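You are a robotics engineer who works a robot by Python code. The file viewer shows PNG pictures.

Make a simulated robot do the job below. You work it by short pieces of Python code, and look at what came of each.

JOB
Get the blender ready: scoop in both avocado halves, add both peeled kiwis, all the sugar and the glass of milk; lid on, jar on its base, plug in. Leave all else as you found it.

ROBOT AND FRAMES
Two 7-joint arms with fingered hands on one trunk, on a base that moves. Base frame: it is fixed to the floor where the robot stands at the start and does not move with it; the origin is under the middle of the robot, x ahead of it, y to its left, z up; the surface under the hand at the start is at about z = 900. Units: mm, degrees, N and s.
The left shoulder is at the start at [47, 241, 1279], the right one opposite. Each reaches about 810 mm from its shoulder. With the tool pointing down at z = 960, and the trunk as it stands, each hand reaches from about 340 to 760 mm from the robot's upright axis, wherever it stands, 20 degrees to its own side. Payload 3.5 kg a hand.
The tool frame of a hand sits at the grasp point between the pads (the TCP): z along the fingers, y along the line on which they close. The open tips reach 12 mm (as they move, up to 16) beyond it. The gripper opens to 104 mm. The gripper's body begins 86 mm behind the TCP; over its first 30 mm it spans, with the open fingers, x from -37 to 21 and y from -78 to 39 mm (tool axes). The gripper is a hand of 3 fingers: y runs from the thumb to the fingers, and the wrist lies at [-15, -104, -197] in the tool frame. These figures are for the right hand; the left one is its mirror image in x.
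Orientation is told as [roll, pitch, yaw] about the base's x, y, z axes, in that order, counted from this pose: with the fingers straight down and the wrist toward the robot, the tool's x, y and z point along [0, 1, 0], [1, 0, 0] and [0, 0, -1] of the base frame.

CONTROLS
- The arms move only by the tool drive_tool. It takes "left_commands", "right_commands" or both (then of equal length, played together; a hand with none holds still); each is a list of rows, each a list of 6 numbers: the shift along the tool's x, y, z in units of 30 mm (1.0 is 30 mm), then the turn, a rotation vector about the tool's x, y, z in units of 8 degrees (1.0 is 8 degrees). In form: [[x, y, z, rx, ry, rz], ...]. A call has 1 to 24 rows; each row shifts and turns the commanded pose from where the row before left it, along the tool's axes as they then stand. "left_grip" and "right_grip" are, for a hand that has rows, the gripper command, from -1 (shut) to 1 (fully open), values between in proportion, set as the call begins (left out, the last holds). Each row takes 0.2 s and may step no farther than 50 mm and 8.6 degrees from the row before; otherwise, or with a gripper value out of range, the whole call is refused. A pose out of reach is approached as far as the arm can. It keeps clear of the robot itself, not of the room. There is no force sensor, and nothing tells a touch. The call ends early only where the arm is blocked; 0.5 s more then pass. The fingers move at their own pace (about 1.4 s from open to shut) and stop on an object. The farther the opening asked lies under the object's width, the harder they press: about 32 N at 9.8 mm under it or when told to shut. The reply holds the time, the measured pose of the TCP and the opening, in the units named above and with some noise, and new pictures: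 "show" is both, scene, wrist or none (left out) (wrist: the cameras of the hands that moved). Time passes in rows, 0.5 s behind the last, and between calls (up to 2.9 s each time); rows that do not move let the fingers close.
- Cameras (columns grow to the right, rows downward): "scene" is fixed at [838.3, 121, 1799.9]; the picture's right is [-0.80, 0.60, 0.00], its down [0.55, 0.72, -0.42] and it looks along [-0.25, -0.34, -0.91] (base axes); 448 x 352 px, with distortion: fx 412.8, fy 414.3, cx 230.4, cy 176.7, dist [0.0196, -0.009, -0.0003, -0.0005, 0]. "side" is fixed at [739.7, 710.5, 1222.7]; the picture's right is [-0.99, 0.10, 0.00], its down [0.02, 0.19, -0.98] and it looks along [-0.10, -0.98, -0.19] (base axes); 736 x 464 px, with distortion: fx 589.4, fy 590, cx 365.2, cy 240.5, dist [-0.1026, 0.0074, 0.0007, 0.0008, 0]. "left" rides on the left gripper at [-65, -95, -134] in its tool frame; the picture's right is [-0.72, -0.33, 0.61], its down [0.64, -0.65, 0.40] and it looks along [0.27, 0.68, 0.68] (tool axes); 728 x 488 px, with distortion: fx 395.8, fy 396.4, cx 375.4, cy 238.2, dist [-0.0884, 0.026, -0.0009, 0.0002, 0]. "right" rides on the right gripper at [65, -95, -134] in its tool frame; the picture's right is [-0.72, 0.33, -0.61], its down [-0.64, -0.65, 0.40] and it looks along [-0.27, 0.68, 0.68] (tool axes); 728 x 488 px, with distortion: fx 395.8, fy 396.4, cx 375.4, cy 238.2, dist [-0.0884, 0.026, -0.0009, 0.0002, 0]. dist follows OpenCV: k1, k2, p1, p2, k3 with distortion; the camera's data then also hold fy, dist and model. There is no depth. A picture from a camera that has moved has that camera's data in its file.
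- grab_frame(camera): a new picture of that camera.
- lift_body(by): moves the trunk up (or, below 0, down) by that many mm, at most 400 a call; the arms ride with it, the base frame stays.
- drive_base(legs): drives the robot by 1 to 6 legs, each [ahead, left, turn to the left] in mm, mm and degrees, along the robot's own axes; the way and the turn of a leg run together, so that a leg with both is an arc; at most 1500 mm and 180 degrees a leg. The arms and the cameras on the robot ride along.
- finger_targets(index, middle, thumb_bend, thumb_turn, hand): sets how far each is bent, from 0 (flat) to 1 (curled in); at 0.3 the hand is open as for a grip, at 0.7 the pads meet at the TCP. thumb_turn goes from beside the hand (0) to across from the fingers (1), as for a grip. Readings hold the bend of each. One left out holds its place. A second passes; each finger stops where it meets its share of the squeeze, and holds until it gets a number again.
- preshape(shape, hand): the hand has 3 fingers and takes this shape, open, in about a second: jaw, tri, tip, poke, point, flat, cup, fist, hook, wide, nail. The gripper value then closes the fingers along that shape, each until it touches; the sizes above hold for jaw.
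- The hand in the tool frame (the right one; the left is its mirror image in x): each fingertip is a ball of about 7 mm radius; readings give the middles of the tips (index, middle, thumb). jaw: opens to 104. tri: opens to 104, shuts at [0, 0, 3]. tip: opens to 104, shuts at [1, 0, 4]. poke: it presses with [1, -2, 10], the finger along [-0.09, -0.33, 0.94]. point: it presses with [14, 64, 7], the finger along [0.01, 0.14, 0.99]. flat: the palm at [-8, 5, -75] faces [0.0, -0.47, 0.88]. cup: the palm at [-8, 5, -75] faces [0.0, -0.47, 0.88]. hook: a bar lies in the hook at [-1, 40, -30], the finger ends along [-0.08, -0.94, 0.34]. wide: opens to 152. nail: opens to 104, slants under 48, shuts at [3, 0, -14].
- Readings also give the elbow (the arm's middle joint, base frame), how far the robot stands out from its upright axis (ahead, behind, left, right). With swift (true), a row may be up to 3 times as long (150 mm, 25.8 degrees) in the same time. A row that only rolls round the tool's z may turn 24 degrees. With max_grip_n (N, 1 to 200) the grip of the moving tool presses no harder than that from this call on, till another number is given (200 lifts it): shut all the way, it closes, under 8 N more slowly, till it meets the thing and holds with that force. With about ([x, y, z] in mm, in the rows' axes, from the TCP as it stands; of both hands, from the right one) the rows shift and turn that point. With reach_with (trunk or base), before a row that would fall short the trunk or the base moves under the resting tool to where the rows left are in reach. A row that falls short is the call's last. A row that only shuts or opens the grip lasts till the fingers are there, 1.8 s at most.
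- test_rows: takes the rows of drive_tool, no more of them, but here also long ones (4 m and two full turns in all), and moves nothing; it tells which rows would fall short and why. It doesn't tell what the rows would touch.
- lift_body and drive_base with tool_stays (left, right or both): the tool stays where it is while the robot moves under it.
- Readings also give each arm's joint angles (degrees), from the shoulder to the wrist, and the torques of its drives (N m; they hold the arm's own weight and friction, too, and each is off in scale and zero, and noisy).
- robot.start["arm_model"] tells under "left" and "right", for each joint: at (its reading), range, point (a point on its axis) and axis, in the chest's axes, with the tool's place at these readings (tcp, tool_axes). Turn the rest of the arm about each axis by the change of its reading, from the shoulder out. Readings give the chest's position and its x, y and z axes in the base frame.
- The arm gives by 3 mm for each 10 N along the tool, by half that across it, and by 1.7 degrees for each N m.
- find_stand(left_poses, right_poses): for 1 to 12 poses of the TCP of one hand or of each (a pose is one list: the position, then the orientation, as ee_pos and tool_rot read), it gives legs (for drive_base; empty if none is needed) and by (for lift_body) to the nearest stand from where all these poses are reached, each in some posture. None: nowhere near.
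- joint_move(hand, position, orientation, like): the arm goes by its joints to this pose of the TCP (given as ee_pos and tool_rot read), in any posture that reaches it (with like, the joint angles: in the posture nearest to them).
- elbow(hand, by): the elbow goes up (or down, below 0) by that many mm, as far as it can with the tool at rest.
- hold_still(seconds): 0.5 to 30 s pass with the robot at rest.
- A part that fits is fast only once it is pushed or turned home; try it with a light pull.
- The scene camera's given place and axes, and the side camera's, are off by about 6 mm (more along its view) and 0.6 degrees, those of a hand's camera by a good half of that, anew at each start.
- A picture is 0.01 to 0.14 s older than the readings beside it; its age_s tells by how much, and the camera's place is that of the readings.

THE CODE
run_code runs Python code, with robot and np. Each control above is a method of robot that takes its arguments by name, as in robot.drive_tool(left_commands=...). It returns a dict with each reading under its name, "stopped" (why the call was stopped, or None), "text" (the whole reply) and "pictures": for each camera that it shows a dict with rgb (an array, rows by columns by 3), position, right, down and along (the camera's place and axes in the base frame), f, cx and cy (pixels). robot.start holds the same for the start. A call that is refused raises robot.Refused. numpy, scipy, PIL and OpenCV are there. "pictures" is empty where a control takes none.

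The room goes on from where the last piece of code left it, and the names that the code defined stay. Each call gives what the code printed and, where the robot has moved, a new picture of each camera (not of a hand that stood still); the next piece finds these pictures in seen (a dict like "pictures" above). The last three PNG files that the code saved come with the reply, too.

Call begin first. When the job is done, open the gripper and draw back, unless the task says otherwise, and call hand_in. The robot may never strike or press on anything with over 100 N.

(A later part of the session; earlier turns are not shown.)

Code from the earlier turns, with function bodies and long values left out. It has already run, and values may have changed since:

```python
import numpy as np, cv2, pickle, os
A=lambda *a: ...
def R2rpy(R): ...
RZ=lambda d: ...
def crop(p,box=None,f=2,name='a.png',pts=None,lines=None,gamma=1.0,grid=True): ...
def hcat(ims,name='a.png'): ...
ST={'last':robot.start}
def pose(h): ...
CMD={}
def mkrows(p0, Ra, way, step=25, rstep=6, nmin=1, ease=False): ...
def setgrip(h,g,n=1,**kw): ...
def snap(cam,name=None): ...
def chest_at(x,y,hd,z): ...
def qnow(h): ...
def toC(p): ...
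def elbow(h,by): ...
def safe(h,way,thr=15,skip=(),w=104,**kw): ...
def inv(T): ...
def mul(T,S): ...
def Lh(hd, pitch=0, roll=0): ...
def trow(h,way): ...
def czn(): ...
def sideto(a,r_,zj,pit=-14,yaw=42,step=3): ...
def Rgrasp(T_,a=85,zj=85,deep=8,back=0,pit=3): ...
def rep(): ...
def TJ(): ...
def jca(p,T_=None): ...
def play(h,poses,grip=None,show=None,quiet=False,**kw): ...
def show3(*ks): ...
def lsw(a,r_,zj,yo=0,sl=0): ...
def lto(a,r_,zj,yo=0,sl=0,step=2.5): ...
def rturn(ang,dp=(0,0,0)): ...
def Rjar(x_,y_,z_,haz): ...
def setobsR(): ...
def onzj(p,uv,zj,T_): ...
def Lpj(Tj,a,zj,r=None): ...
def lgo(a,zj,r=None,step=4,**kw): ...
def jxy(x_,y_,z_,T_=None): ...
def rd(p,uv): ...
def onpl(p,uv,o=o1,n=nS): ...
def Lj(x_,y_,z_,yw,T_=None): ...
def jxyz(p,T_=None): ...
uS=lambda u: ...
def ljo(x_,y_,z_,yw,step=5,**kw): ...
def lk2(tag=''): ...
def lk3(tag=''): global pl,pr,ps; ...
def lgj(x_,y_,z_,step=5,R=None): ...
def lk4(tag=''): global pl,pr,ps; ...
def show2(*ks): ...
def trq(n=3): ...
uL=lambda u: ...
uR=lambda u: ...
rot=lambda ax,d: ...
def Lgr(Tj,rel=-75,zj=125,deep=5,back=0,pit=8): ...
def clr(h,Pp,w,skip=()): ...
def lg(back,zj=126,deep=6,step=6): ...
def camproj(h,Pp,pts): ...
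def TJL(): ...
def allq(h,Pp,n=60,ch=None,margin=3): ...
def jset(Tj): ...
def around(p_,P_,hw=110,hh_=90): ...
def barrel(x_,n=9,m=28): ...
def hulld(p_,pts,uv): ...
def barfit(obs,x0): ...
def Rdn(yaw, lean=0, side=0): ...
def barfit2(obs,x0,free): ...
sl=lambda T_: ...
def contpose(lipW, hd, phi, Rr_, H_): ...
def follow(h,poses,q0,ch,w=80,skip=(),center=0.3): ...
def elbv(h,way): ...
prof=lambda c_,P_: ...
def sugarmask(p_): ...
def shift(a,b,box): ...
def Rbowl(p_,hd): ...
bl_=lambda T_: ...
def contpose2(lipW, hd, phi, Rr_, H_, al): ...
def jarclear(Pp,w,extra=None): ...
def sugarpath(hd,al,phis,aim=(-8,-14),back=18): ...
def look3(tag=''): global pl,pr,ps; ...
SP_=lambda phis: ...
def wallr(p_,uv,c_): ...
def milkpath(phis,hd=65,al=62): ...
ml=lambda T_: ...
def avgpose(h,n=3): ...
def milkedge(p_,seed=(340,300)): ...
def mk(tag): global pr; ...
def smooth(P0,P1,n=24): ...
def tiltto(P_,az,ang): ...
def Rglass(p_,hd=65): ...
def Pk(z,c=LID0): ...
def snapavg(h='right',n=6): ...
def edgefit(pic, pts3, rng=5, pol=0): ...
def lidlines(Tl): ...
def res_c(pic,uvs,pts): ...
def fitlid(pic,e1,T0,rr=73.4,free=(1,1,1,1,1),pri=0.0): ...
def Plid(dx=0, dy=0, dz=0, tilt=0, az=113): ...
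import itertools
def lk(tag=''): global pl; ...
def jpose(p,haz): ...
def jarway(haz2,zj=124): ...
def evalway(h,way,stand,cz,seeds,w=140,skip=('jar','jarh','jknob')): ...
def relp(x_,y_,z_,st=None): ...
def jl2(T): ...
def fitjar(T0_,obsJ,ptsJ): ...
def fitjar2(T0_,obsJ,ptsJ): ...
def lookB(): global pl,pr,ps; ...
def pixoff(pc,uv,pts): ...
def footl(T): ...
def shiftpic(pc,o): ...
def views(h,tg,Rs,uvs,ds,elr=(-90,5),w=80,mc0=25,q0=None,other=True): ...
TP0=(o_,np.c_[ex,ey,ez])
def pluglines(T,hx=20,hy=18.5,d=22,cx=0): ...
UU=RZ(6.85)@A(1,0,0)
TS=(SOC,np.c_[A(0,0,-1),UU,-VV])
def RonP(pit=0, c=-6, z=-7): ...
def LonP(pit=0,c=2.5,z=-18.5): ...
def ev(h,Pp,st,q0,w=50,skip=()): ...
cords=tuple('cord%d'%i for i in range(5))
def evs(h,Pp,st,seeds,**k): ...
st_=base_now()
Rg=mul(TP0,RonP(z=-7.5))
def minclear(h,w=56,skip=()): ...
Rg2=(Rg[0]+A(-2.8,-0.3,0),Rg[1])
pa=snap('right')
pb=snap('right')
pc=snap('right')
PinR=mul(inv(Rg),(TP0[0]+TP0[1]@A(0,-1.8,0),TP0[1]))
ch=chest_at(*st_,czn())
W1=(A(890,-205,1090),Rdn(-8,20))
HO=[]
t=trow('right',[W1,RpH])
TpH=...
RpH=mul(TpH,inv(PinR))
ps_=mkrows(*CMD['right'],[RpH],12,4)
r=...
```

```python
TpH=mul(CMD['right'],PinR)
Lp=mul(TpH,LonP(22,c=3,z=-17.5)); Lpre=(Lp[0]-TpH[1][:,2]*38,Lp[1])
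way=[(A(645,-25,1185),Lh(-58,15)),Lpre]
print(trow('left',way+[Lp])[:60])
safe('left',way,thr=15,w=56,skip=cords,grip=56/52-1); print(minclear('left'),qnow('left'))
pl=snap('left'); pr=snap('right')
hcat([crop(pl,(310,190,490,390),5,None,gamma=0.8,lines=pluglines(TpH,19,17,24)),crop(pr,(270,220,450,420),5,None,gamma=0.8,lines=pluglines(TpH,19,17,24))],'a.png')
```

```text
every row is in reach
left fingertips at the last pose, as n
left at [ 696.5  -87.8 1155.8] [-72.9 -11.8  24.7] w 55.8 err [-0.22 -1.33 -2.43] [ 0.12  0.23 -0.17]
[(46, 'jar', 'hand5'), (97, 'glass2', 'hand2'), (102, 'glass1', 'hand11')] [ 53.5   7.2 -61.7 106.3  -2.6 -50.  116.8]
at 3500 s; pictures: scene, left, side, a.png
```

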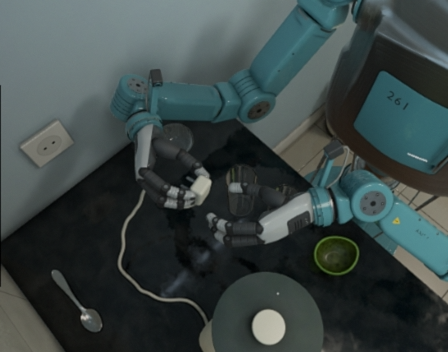

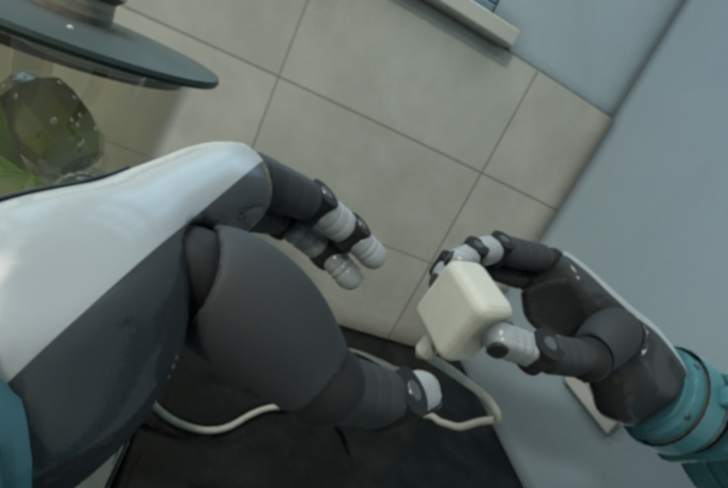

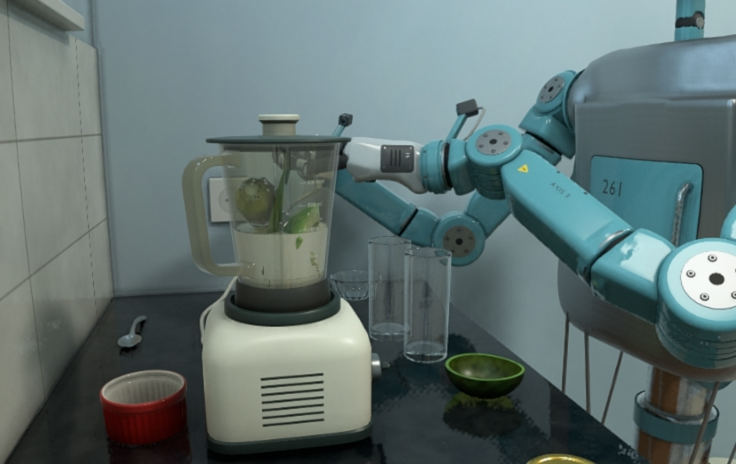

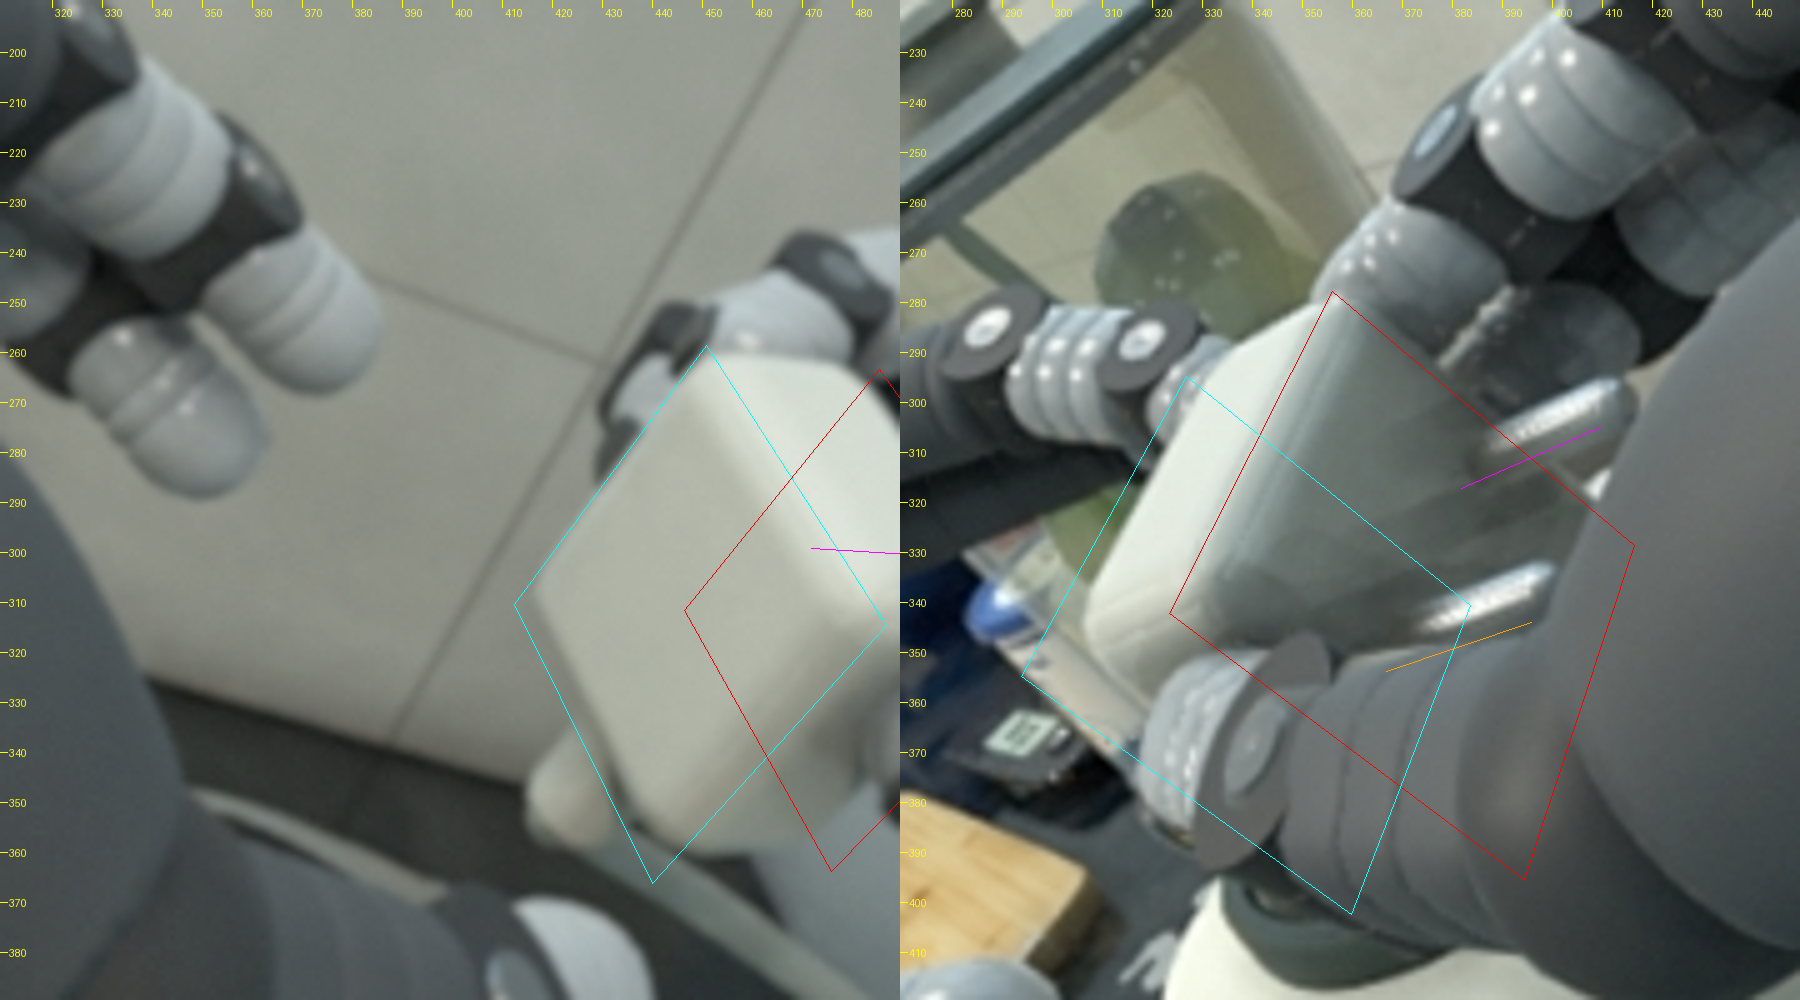

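```python
cmp_=A(0.8,0.3,1.8)
Lg=(Lp[0]+cmp_,Lp[1])
r=setgrip('left',48/52-1,2)
r=play('left',smooth(CMD['left'],Lg,10)); print(r['left_joint torques'],r['right_fingertips'],r['left_fingertips'])
pl=snap('left'); pr=snap('right'); sc_=snap('scene')
hcat([crop(pl,(310,210,490,430),4.5,None,gamma=0.8),crop(pr,(240,220,440,440),4.5,None,gamma=0.8)],'a.png')
crop(sc_,(160,155,260,235),10,'b.png',gamma=0.8)
```

```text
left at [ 696.6  -87.7 1155.8] [-72.8 -11.7  24.9] w 46.7 err [-0.12 -1.23 -2.43] [0.17 0.36 0.05]
left at [ 713.6 -121.1 1161.4] [-73.1 -11.9  24.9] w 47.3 err [ 0.78 -0.31 -1.95] [-0.01  0.05 -0.01]
[11.29, -5.05, 4.05, 3.6, -0.38, 0.76, -0.09] [[5.9, 20.4, 4.4], [-11.4, 20.6, 3.3], [-1.4, -23.8, 3.7]] [[-6.1, 30.8, 3.2], [11.5, 31.2, 4.4], [0.0, -31.6, 3.2]]
at 3503 s; pictures: scene, left, side, a.png, b.png
```

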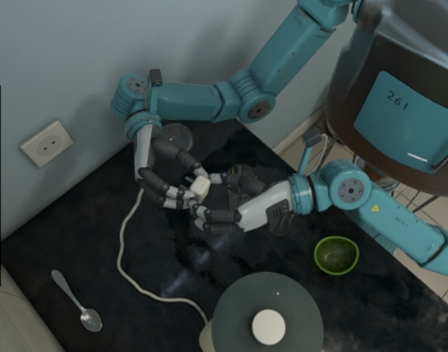

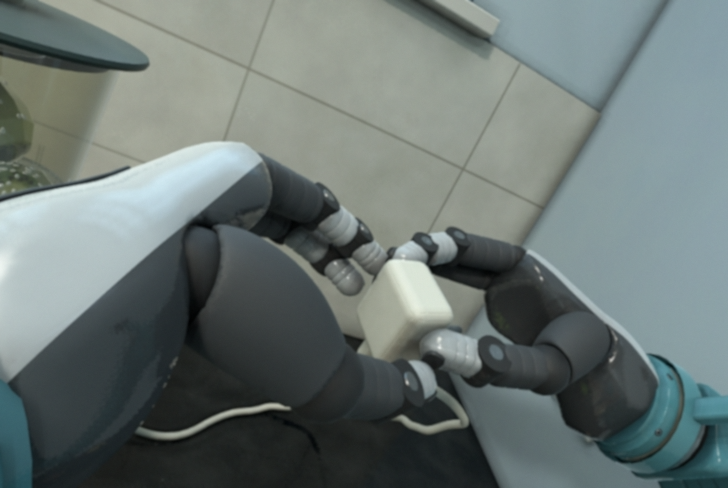

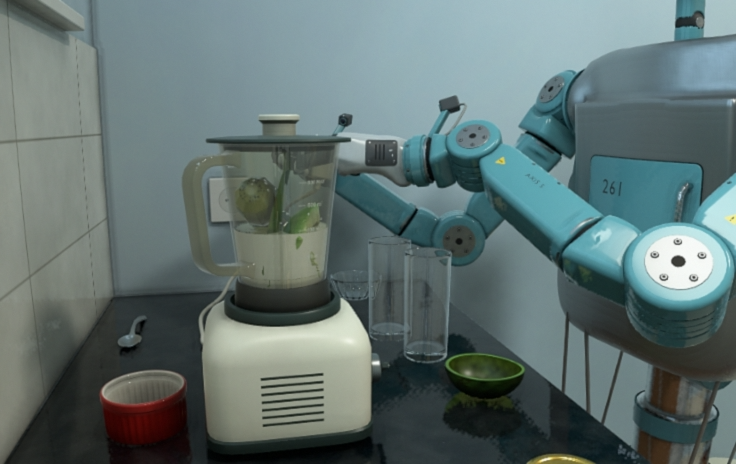

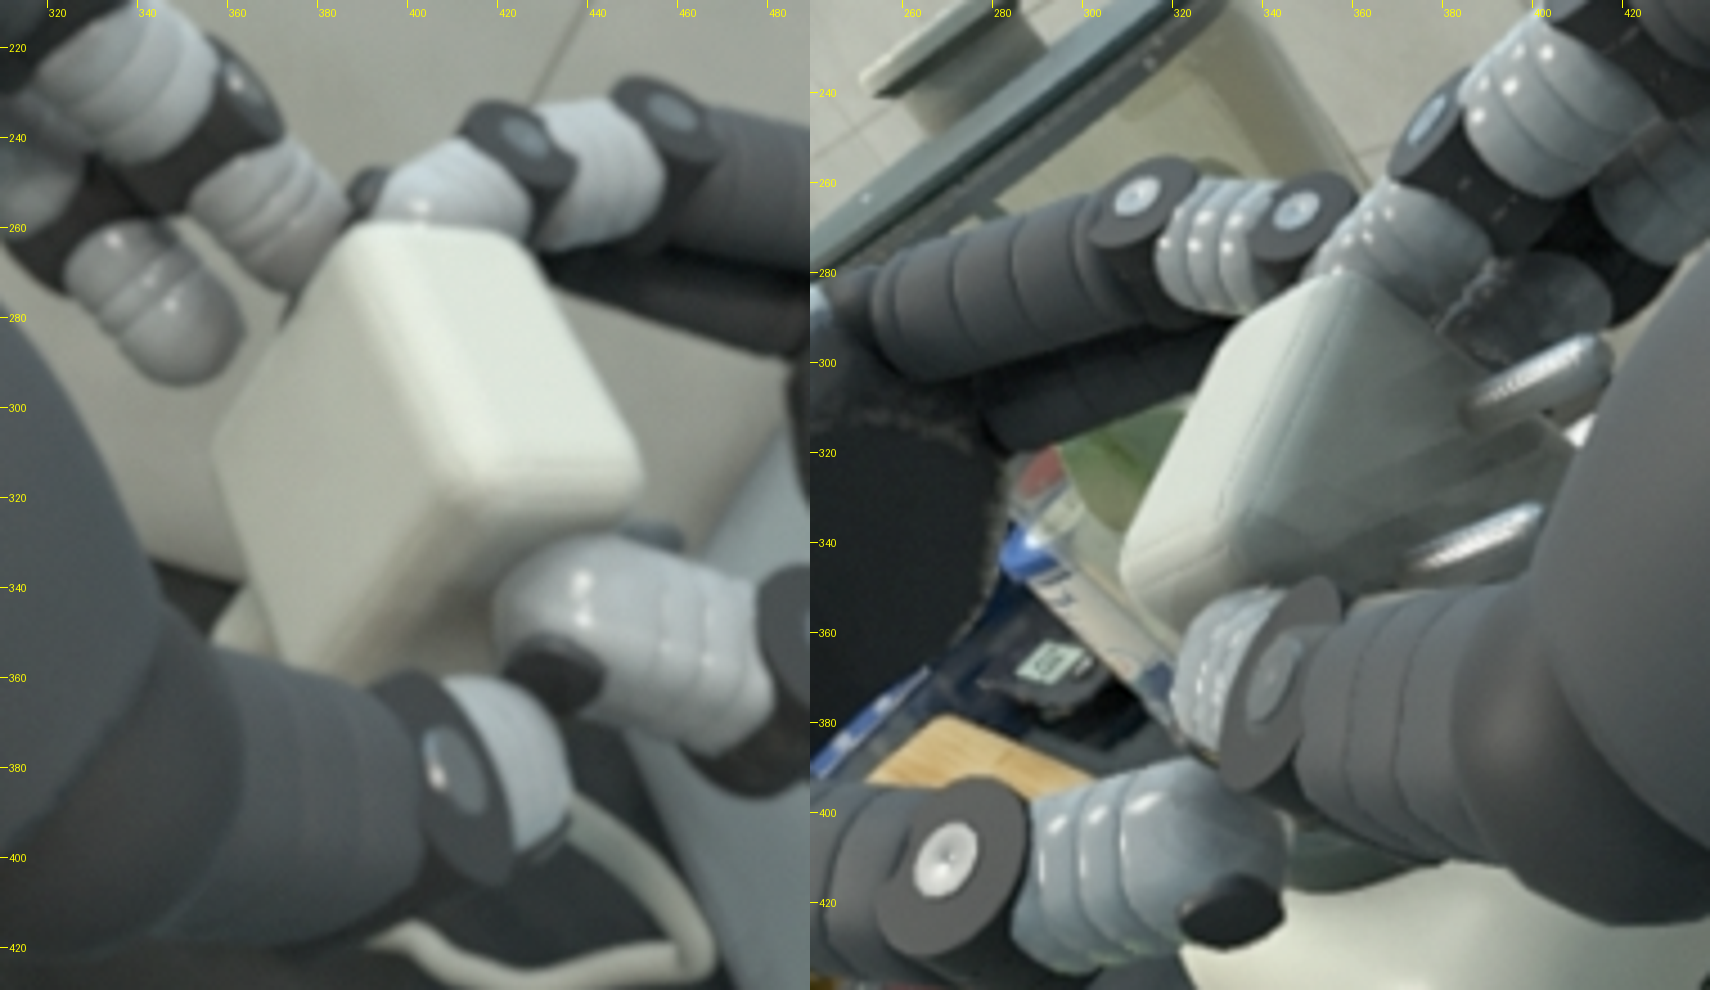

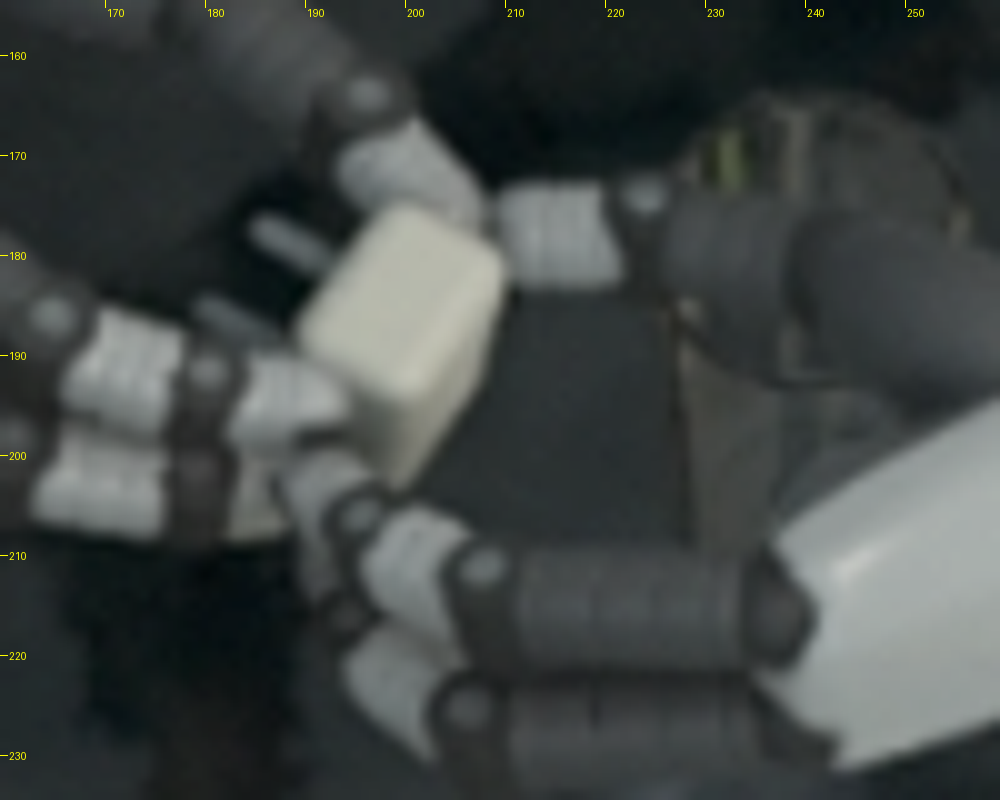

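```python
Lp=mul(TpH,LonP(12,c=3,z=-18)); Lg=(Lp[0]+cmp_,Lp[1])
r=play('left',smooth(CMD['left'],Lg,6)); print(minclear('left'))
r=setgrip('left',-1,4,max_grip_n=10); print(r['left_fingertips'],r['right_fingertips'])
r=setgrip('left',-1,2,max_grip_n=18); print(r['left_fingertips'],r['right_fingertips'])
pl=snap('left'); pr=snap('right'); sc_=snap('scene')
hcat([crop(pl,(310,210,490,430),4,None,gamma=0.8),crop(pr,(260,220,440,440),4,None,gamma=0.8),crop(sc_,(175,155,230,235),10,None,gamma=0.8)],'a.png')
```

```text
left at [ 712.8 -122.2 1162.1] [-83.  -11.8  25.2] w 48.1 err [ 0.12 -2.03 -0.62] [0.03 0.19 0.31]
[(66, 'glass2', 'hand0'), (67, 'jar', 'hand5'), (102, 'counter', 'fore0.0')]
left at [ 713.1 -122.1 1161.6] [-83.1 -12.   25.1] w 32.4 err [ 0.42 -1.93 -1.12] [ 0.03 -0.04  0.19]
[[-5.6, 27.4, 3.2], [10.8, 22.6, 5.2], [1.3, -22.7, 3.3]] [[6.5, 20.1, 3.8], [-10.9, 20.0, 3.5], [0.8, -24.8, 2.8]]
left at [ 713.3 -122.1 1161.5] [-83.  -12.2  25.2] w 31.4 err [ 0.62 -1.93 -1.22] [ 0.2  -0.18  0.31]
[[-6.5, 26.1, 3.7], [9.6, 22.2, 4.4], [0.0, -21.4, 2.9]] [[6.5, 20.1, 3.8], [-11.5, 19.8, 2.9], [0.8, -24.8, 2.8]]
at 3508 s; pictures: scene, left, side, a.png
```

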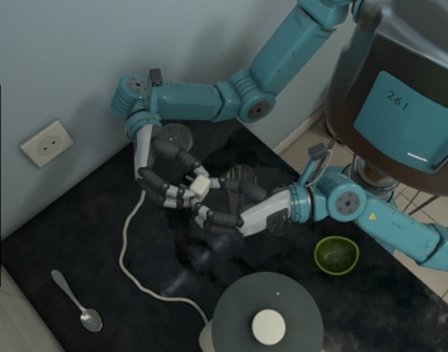

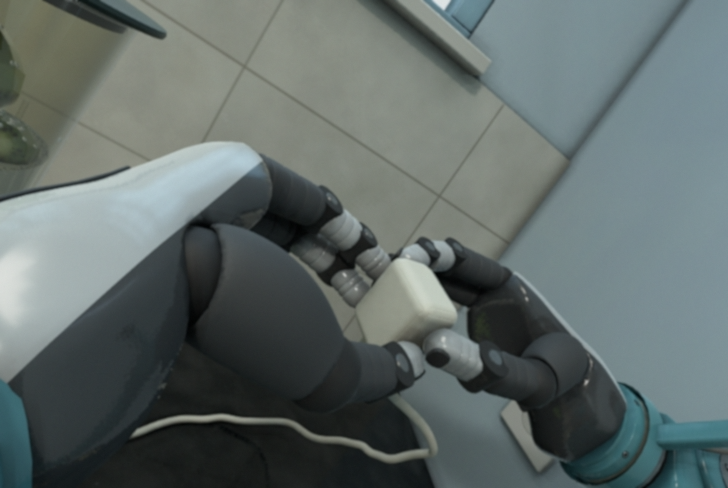

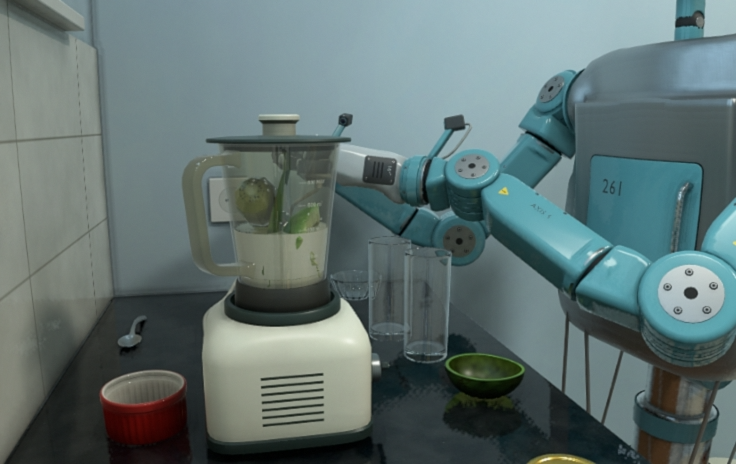

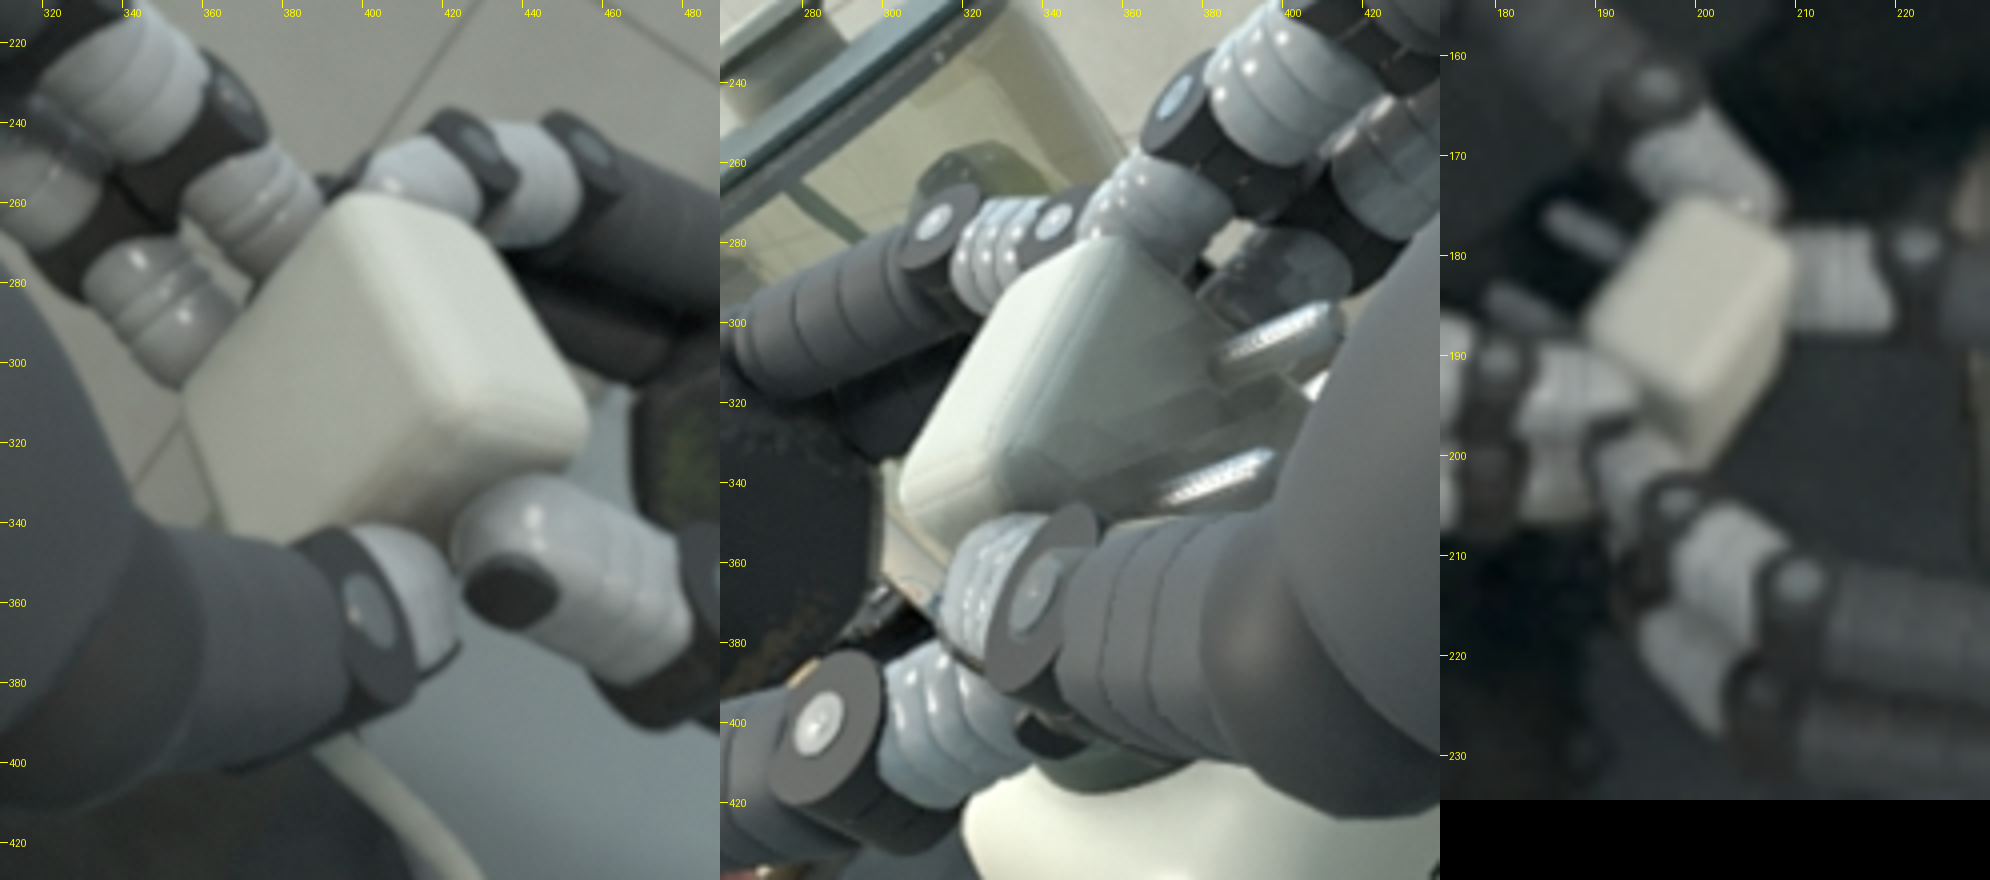

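```python
r=setgrip('right',-1,2,max_grip_n=6); print(r['left_fingertips'],r['right_fingertips'])
r=setgrip('right',35/52-1,3); print(r['left_fingertips'],r['right_fingertips'])
p,R=CMD['right']; dz=TpH[1][:,2]
r=play('right',smooth(CMD['right'],(p+dz*8,R),5)); print(r['left_fingertips'],r['right_fingertips'])
r=setgrip('left',-1,2,max_grip_n=24); print(r['left_fingertips'])
r=play('right',smooth(CMD['right'],(p+dz*22+A(-6,8,0),R),5),grip=70/52-1); print(r['left_fingertips'],minclear('right',70,cords))
pl=snap('left'); pr=snap('right'); sc_=snap('scene')
hcat([crop(pl,(320,220,500,420),4.4,None,gamma=0.8),crop(pr,(230,240,410,440),4.4,None,gamma=0.8)],'a.png')
crop(sc_,(165,150,235,225),12,'b.png',gamma=0.8)
```

```text
right at [ 720.8 -136.1 1172.3] [ 84.8 -11.8  24.6] w 28.8 err [ 2.16 -0.45  1.43] [-0.14  0.1  -0.33]
[[-7.1, 26.1, 3.8], [9.6, 22.2, 4.4], [1.0, -22.3, 3.0]] [[6.2, 20.2, 3.5], [-11.5, 19.8, 2.9], [-0.4, -25.0, 3.3]]
right at [ 720.5 -136.  1172.3] [ 84.9 -12.   25. ] w 37.0 err [ 1.86 -0.35  1.43] [ 0.03 -0.04  0.09]
[[-6.2, 26.0, 4.4], [10.8, 23.6, 4.5], [0.2, -22.3, 2.6]] [[6.7, 24.7, 4.0], [-12.0, 20.6, 1.9], [-0.7, -28.2, 2.4]]
right at [ 721.4 -140.7 1171.6] [ 84.9 -11.8  25.4] w 36.3 err [-0.46  2.24  0.03] [-0.06  0.14  0.49]
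[[-6.9, 27.4, 4.7], [10.8, 23.6, 4.5], [-1.1, -21.2, 3.2]] [[6.1, 23.6, 3.4], [-10.9, 22.3, 1.9], [-0.7, -28.2, 2.4]]
left at [ 714.6 -123.4 1160.2] [-83.1 -12.1  24.5] w 30.4 err [ 1.92 -3.23 -2.52] [ 0.07 -0.13 -0.41]
[[-6.9, 27.4, 4.7], [10.8, 23.6, 4.5], [-0.7, -21.3, 3.1]]
right at [ 717.4 -144.2 1172.2] [ 84.5 -11.6  26.8] w 70.5 err [-4.1   3.5  -0.59] [-0.5   0.15  1.81]
[[-8.4, 34.0, 5.7], [11.7, 26.8, 6.4], [-4.7, -15.4, 1.8]] [(27, 'wallR', 'hand0'), (74, 'counter', 'fore0.0'), (88, 'sugar', 'fore0.4')]
at 3515 s; pictures: scene, right, left, side, a.png, b.png
```

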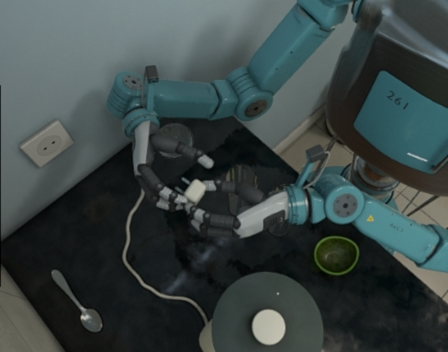

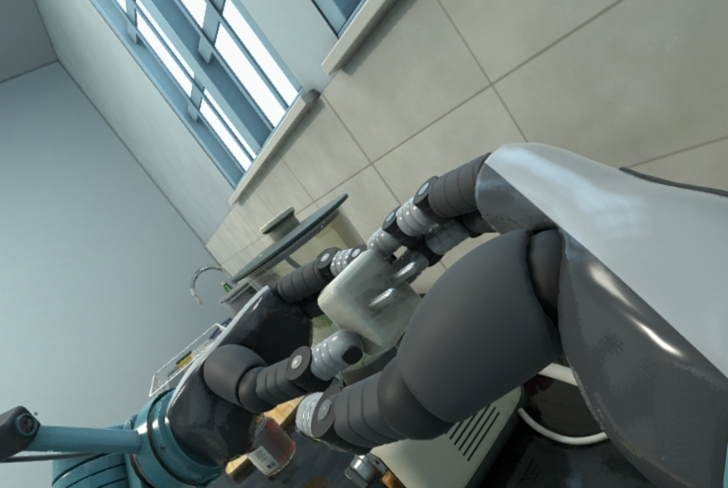

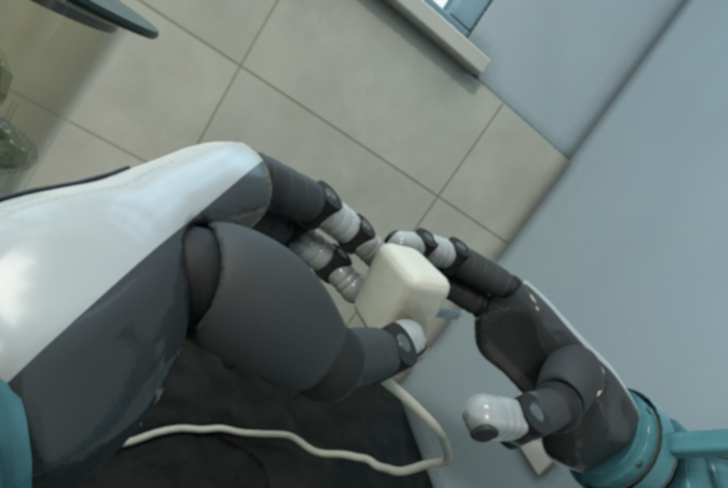

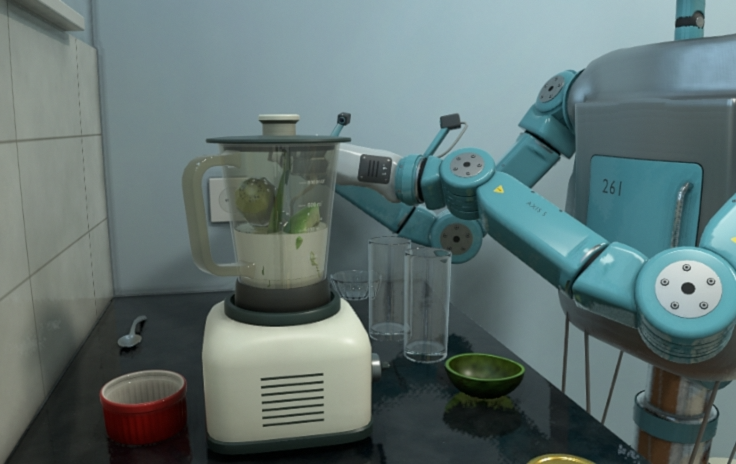

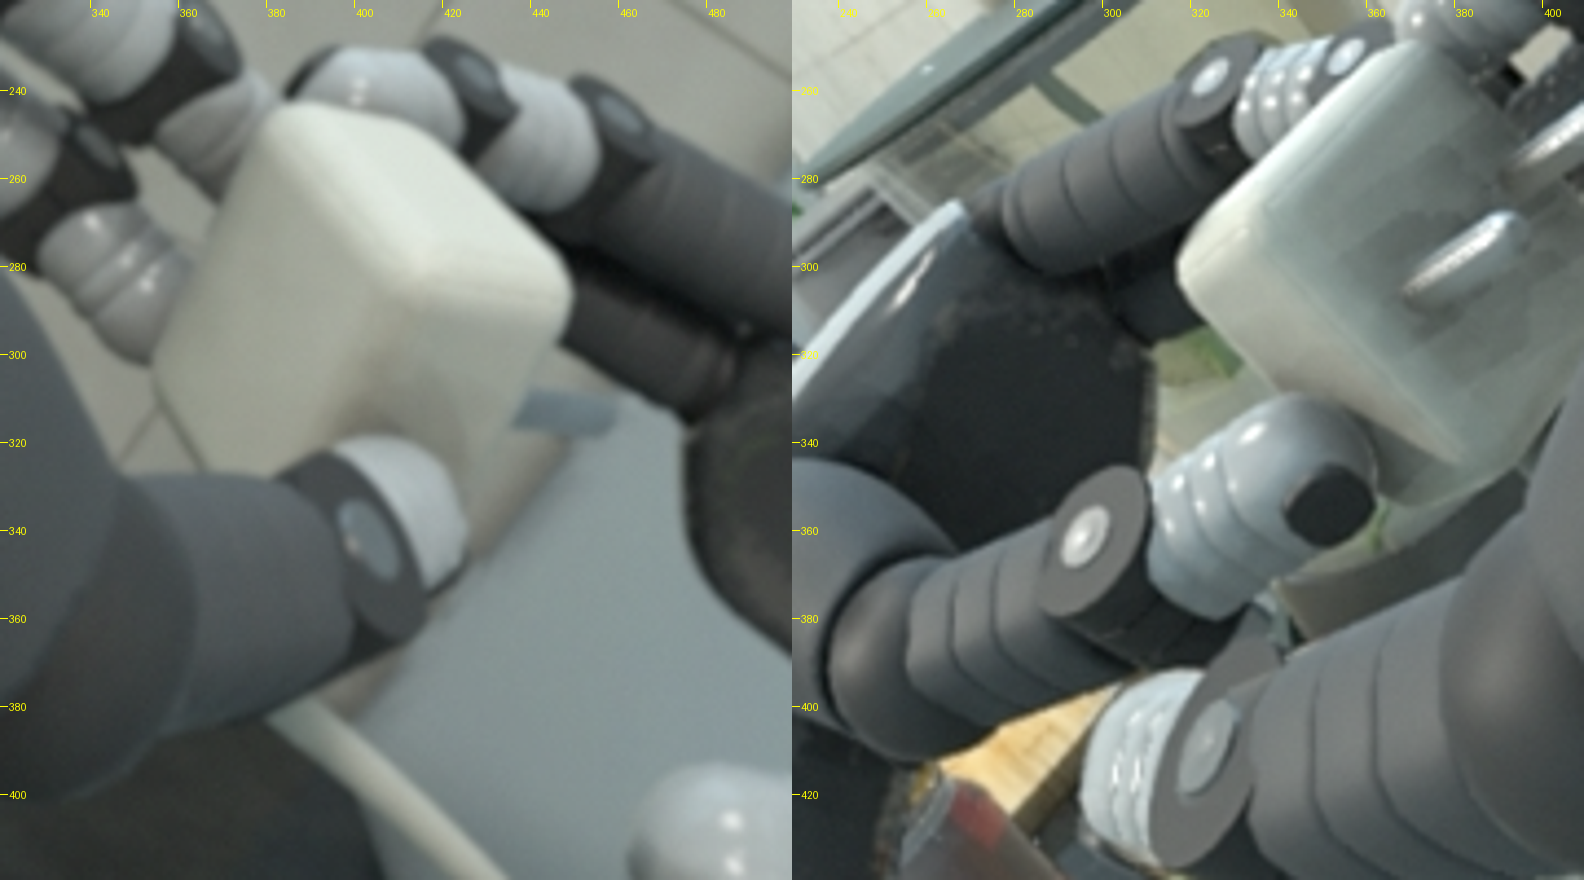

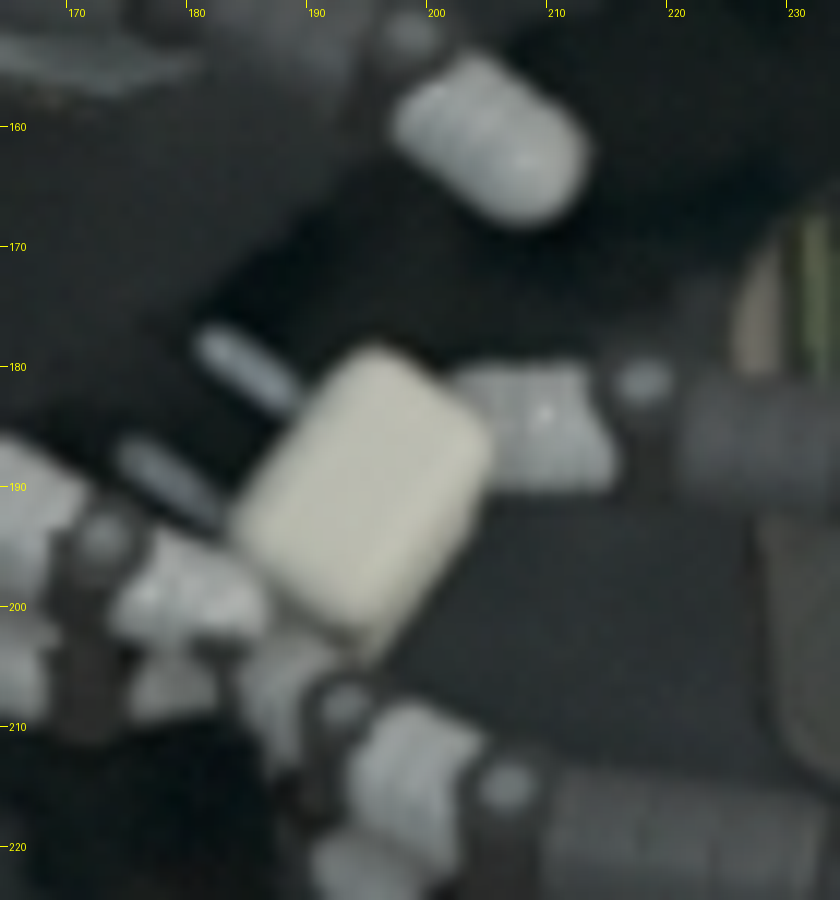

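```python
r=setgrip('right',48/52-1,4); print(r['left_fingertips'],r['right_fingertips'])
p,R=CMD['left']
for k in (6,12,20):
    r=play('left',smooth(CMD['left'],(p-dz*k,R),3),quiet=True); print(k,r['left_fingertips'],r['right_fingertips'],(pose('right')[0]-CMD['right'][0]).round(1))
pl=snap('left'); pr=snap('right'); sc_=snap('scene')
hcat([crop(pl,(320,220,500,420),4.4,None,gamma=0.8),crop(pr,(230,220,410,420),4.4,None,gamma=0.8)],'a.png')
crop(sc_,(165,155,235,230),12,'b.png',gamma=0.8)
```

```text
right at [ 720.6 -144.2 1172.5] [ 84.8 -11.8  25.9] w 47.8 err [-0.9   3.5  -0.29] [-0.14  0.1   0.97]
[[-6.7, 30.4, 5.7], [12.2, 25.5, 6.1], [-3.9, -17.0, 0.6]] [[6.8, 32.7, 4.0], [-11.2, 28.2, 2.6], [0.2, -32.0, 3.2]]
6 [[-7.0, 31.4, 4.8], [12.2, 25.5, 6.1], [-3.9, -17.0, 0.6]] [[6.5, 33.0, 3.8], [-10.9, 29.1, 4.4], [0.2, -32.0, 3.2]] [-3.5  6.3  0.5]
12 [[-7.0, 31.4, 4.8], [12.2, 25.5, 6.1], [-4.1, -16.5, 2.2]] [[6.5, 33.0, 3.8], [-10.9, 29.1, 4.4], [0.2, -32.0, 3.2]] [-5.8  7.7  0. ]
20 [[-6.5, 26.6, 4.3], [11.7, 24.4, 4.7], [-3.1, -19.5, 2.6]] [[5.6, 30.9, 4.0], [-11.3, 31.1, 4.4], [0.2, -32.0, 3.2]] [1.7 0.6 2.3]
at 3520 s; pictures: scene, right, left, side, a.png, b.png
```

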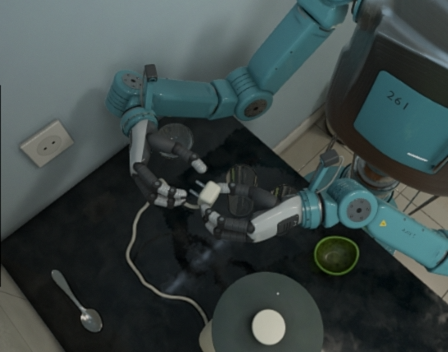

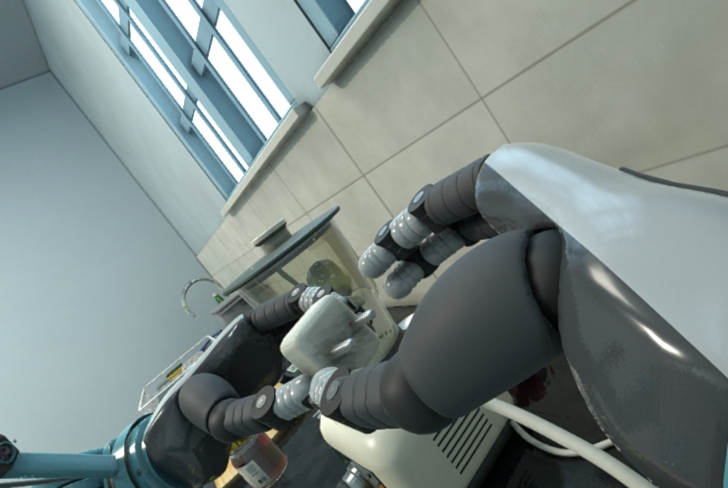

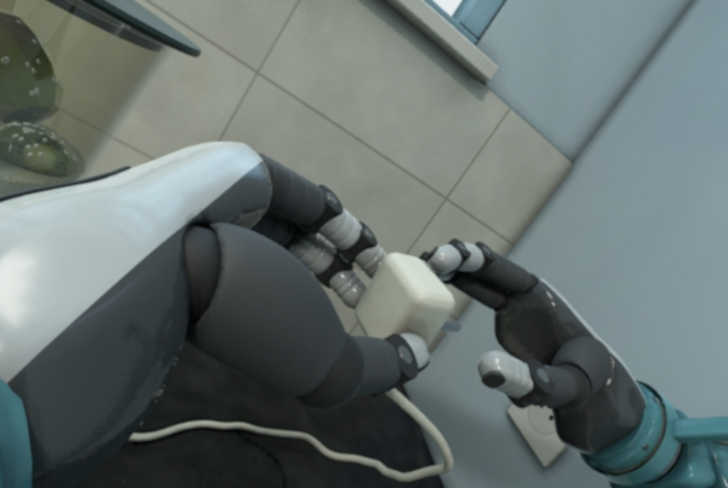

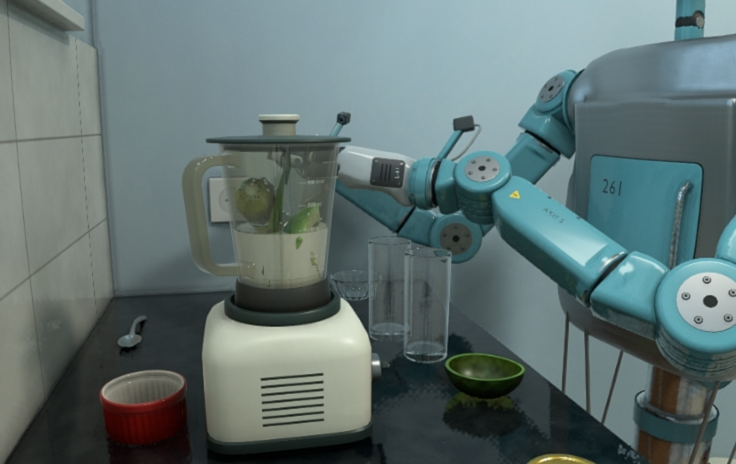

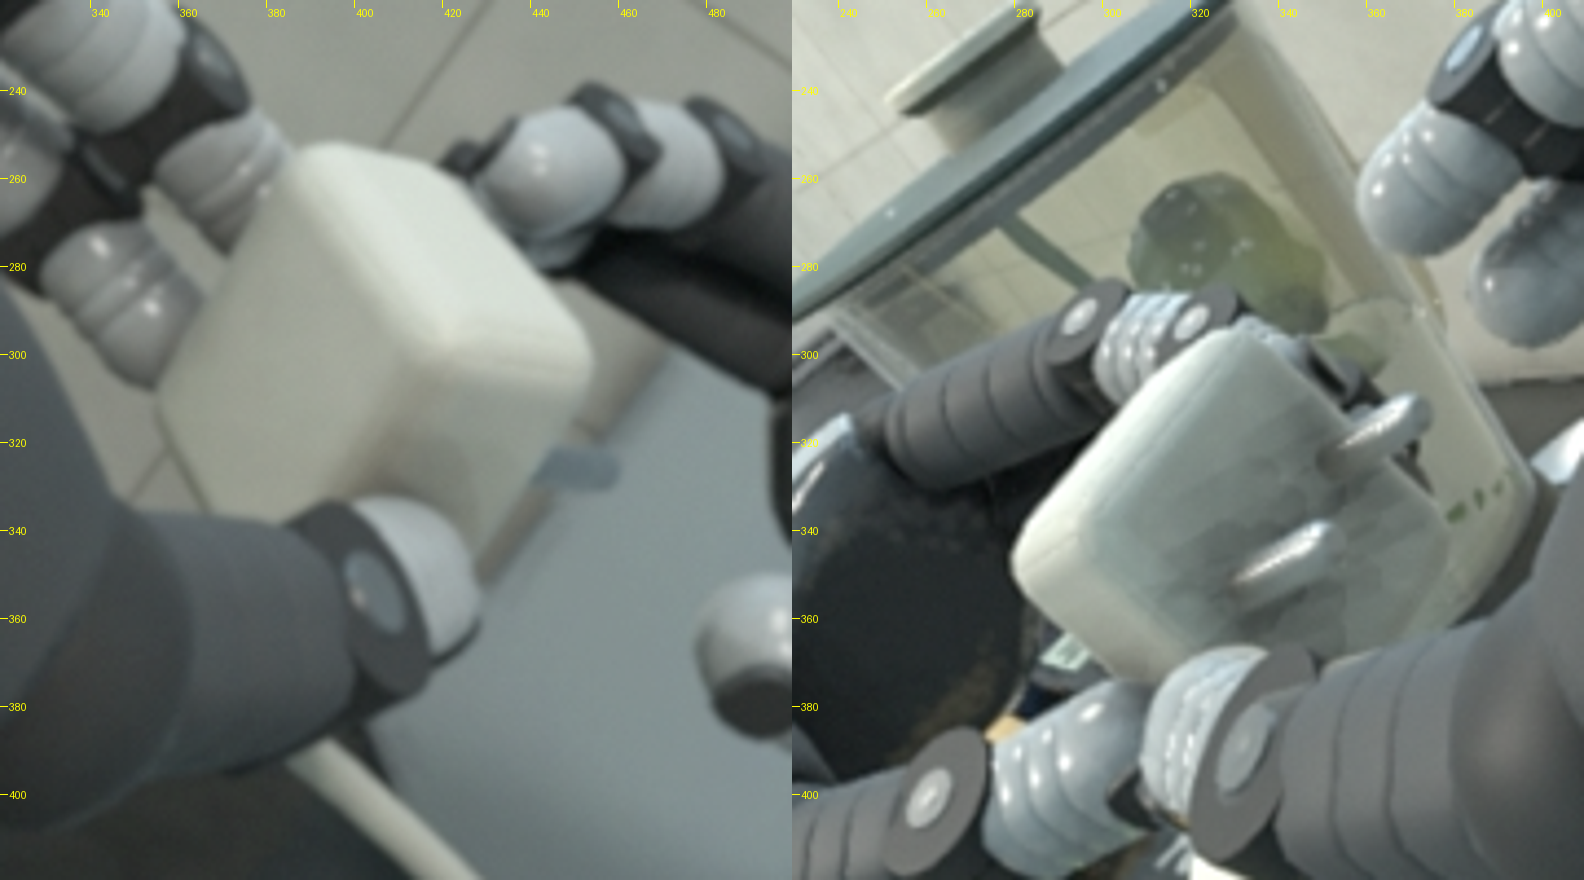

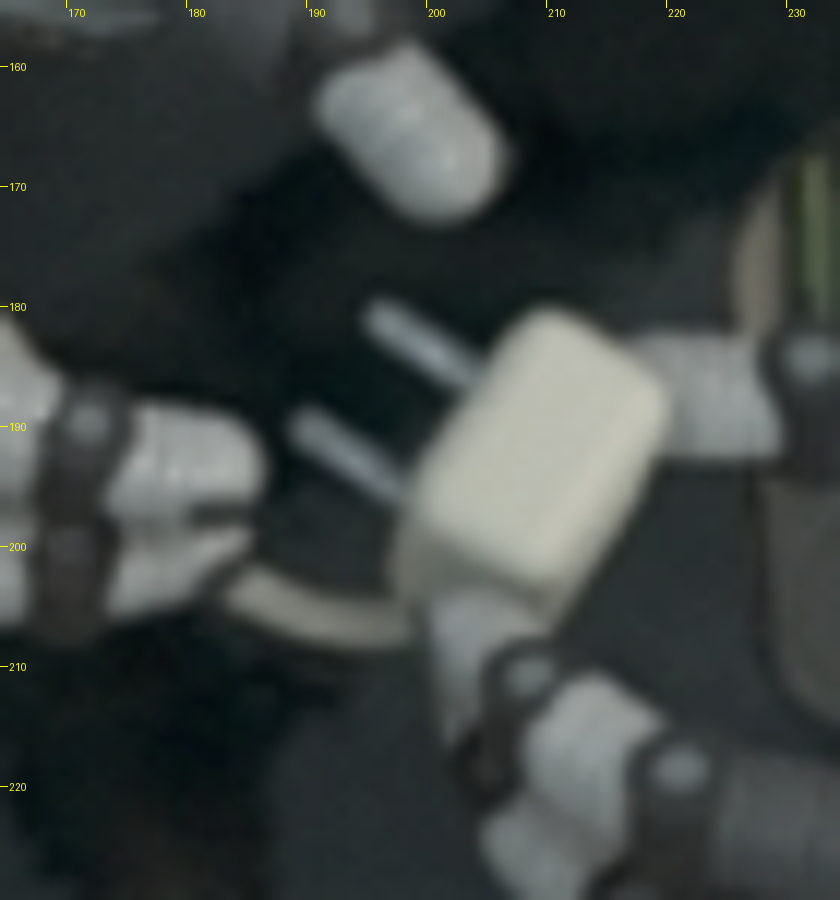

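```python
r=setgrip('left',-1,3,max_grip_n=32); print(r['left_fingertips'])
p,R=CMD['right']
r=play('right',smooth(CMD['right'],(p+A(28,8,22),R),6),grip=1); pr1=snap('right'); print(minclear('right',100,cords))
r=play('right',smooth(CMD['right'],(p+A(45,45,75),rot(UU,-25*np.sign((rot(UU,-25)@R)[2,2]*-1+R[2,2]))@R),10)); pr2=snap('right'); print(minclear('right',100,cords),R2rpy(CMD['right'][1]))
pl=snap('left'); print(ST['last']['left_fingertips'])
Tp_=(TpH[0]-dz*20+A(0,0,5),TpH[1])
bL=(340,235,480,385); b1=around(pr1,Tp_[0],65,70); b2=around(pr2,Tp_[0],65,70); print(b1,b2)
crop(pl,bL,7,'a.png',gamma=0.9); hcat([crop(pr1,b1,7,None,gamma=0.9),crop(pr2,b2,7,None,gamma=0.9)],'b.png')
```

```text
left at [ 705.5 -104.  1159.8] [-83.  -12.   24.8] w 30.0 err [ 0.88 -2.06 -1.18] [ 0.12  0.   -0.09]
[[-5.8, 26.3, 4.0], [11.7, 24.4, 4.7], [-3.2, -20.4, 2.3]]
right at [ 749.6 -140.7 1195.8] [ 85.  -11.9  25. ] w 95.9 err [ 0.1  -1.    1.01] [0.08 0.09 0.11]
[(28, 'wallR', 'hand0'), (94, 'sugar', 'fore0.2'), (97, 'counter', 'fore0.0')]
right at [ 767.3 -103.4 1249.1] [61.5 -3.5 28.3] w 95.9 err [ 0.8  -0.7   1.31] [0.35 0.09 0.18]
[(75, 'wallR', 'hand0'), (99, 'jar', 'hand8'), (126, 'glass1', 'fore0.0')] [61.15 -3.41 28.14]
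[[-6.3, 27.0, 3.8], [11.7, 24.4, 4.7], [-2.9, -18.8, 1.9]]
(257, 349, 387, 489) (292, 465, 422, 605)
at 3525 s; pictures: scene, right, side, a.png, b.png
```

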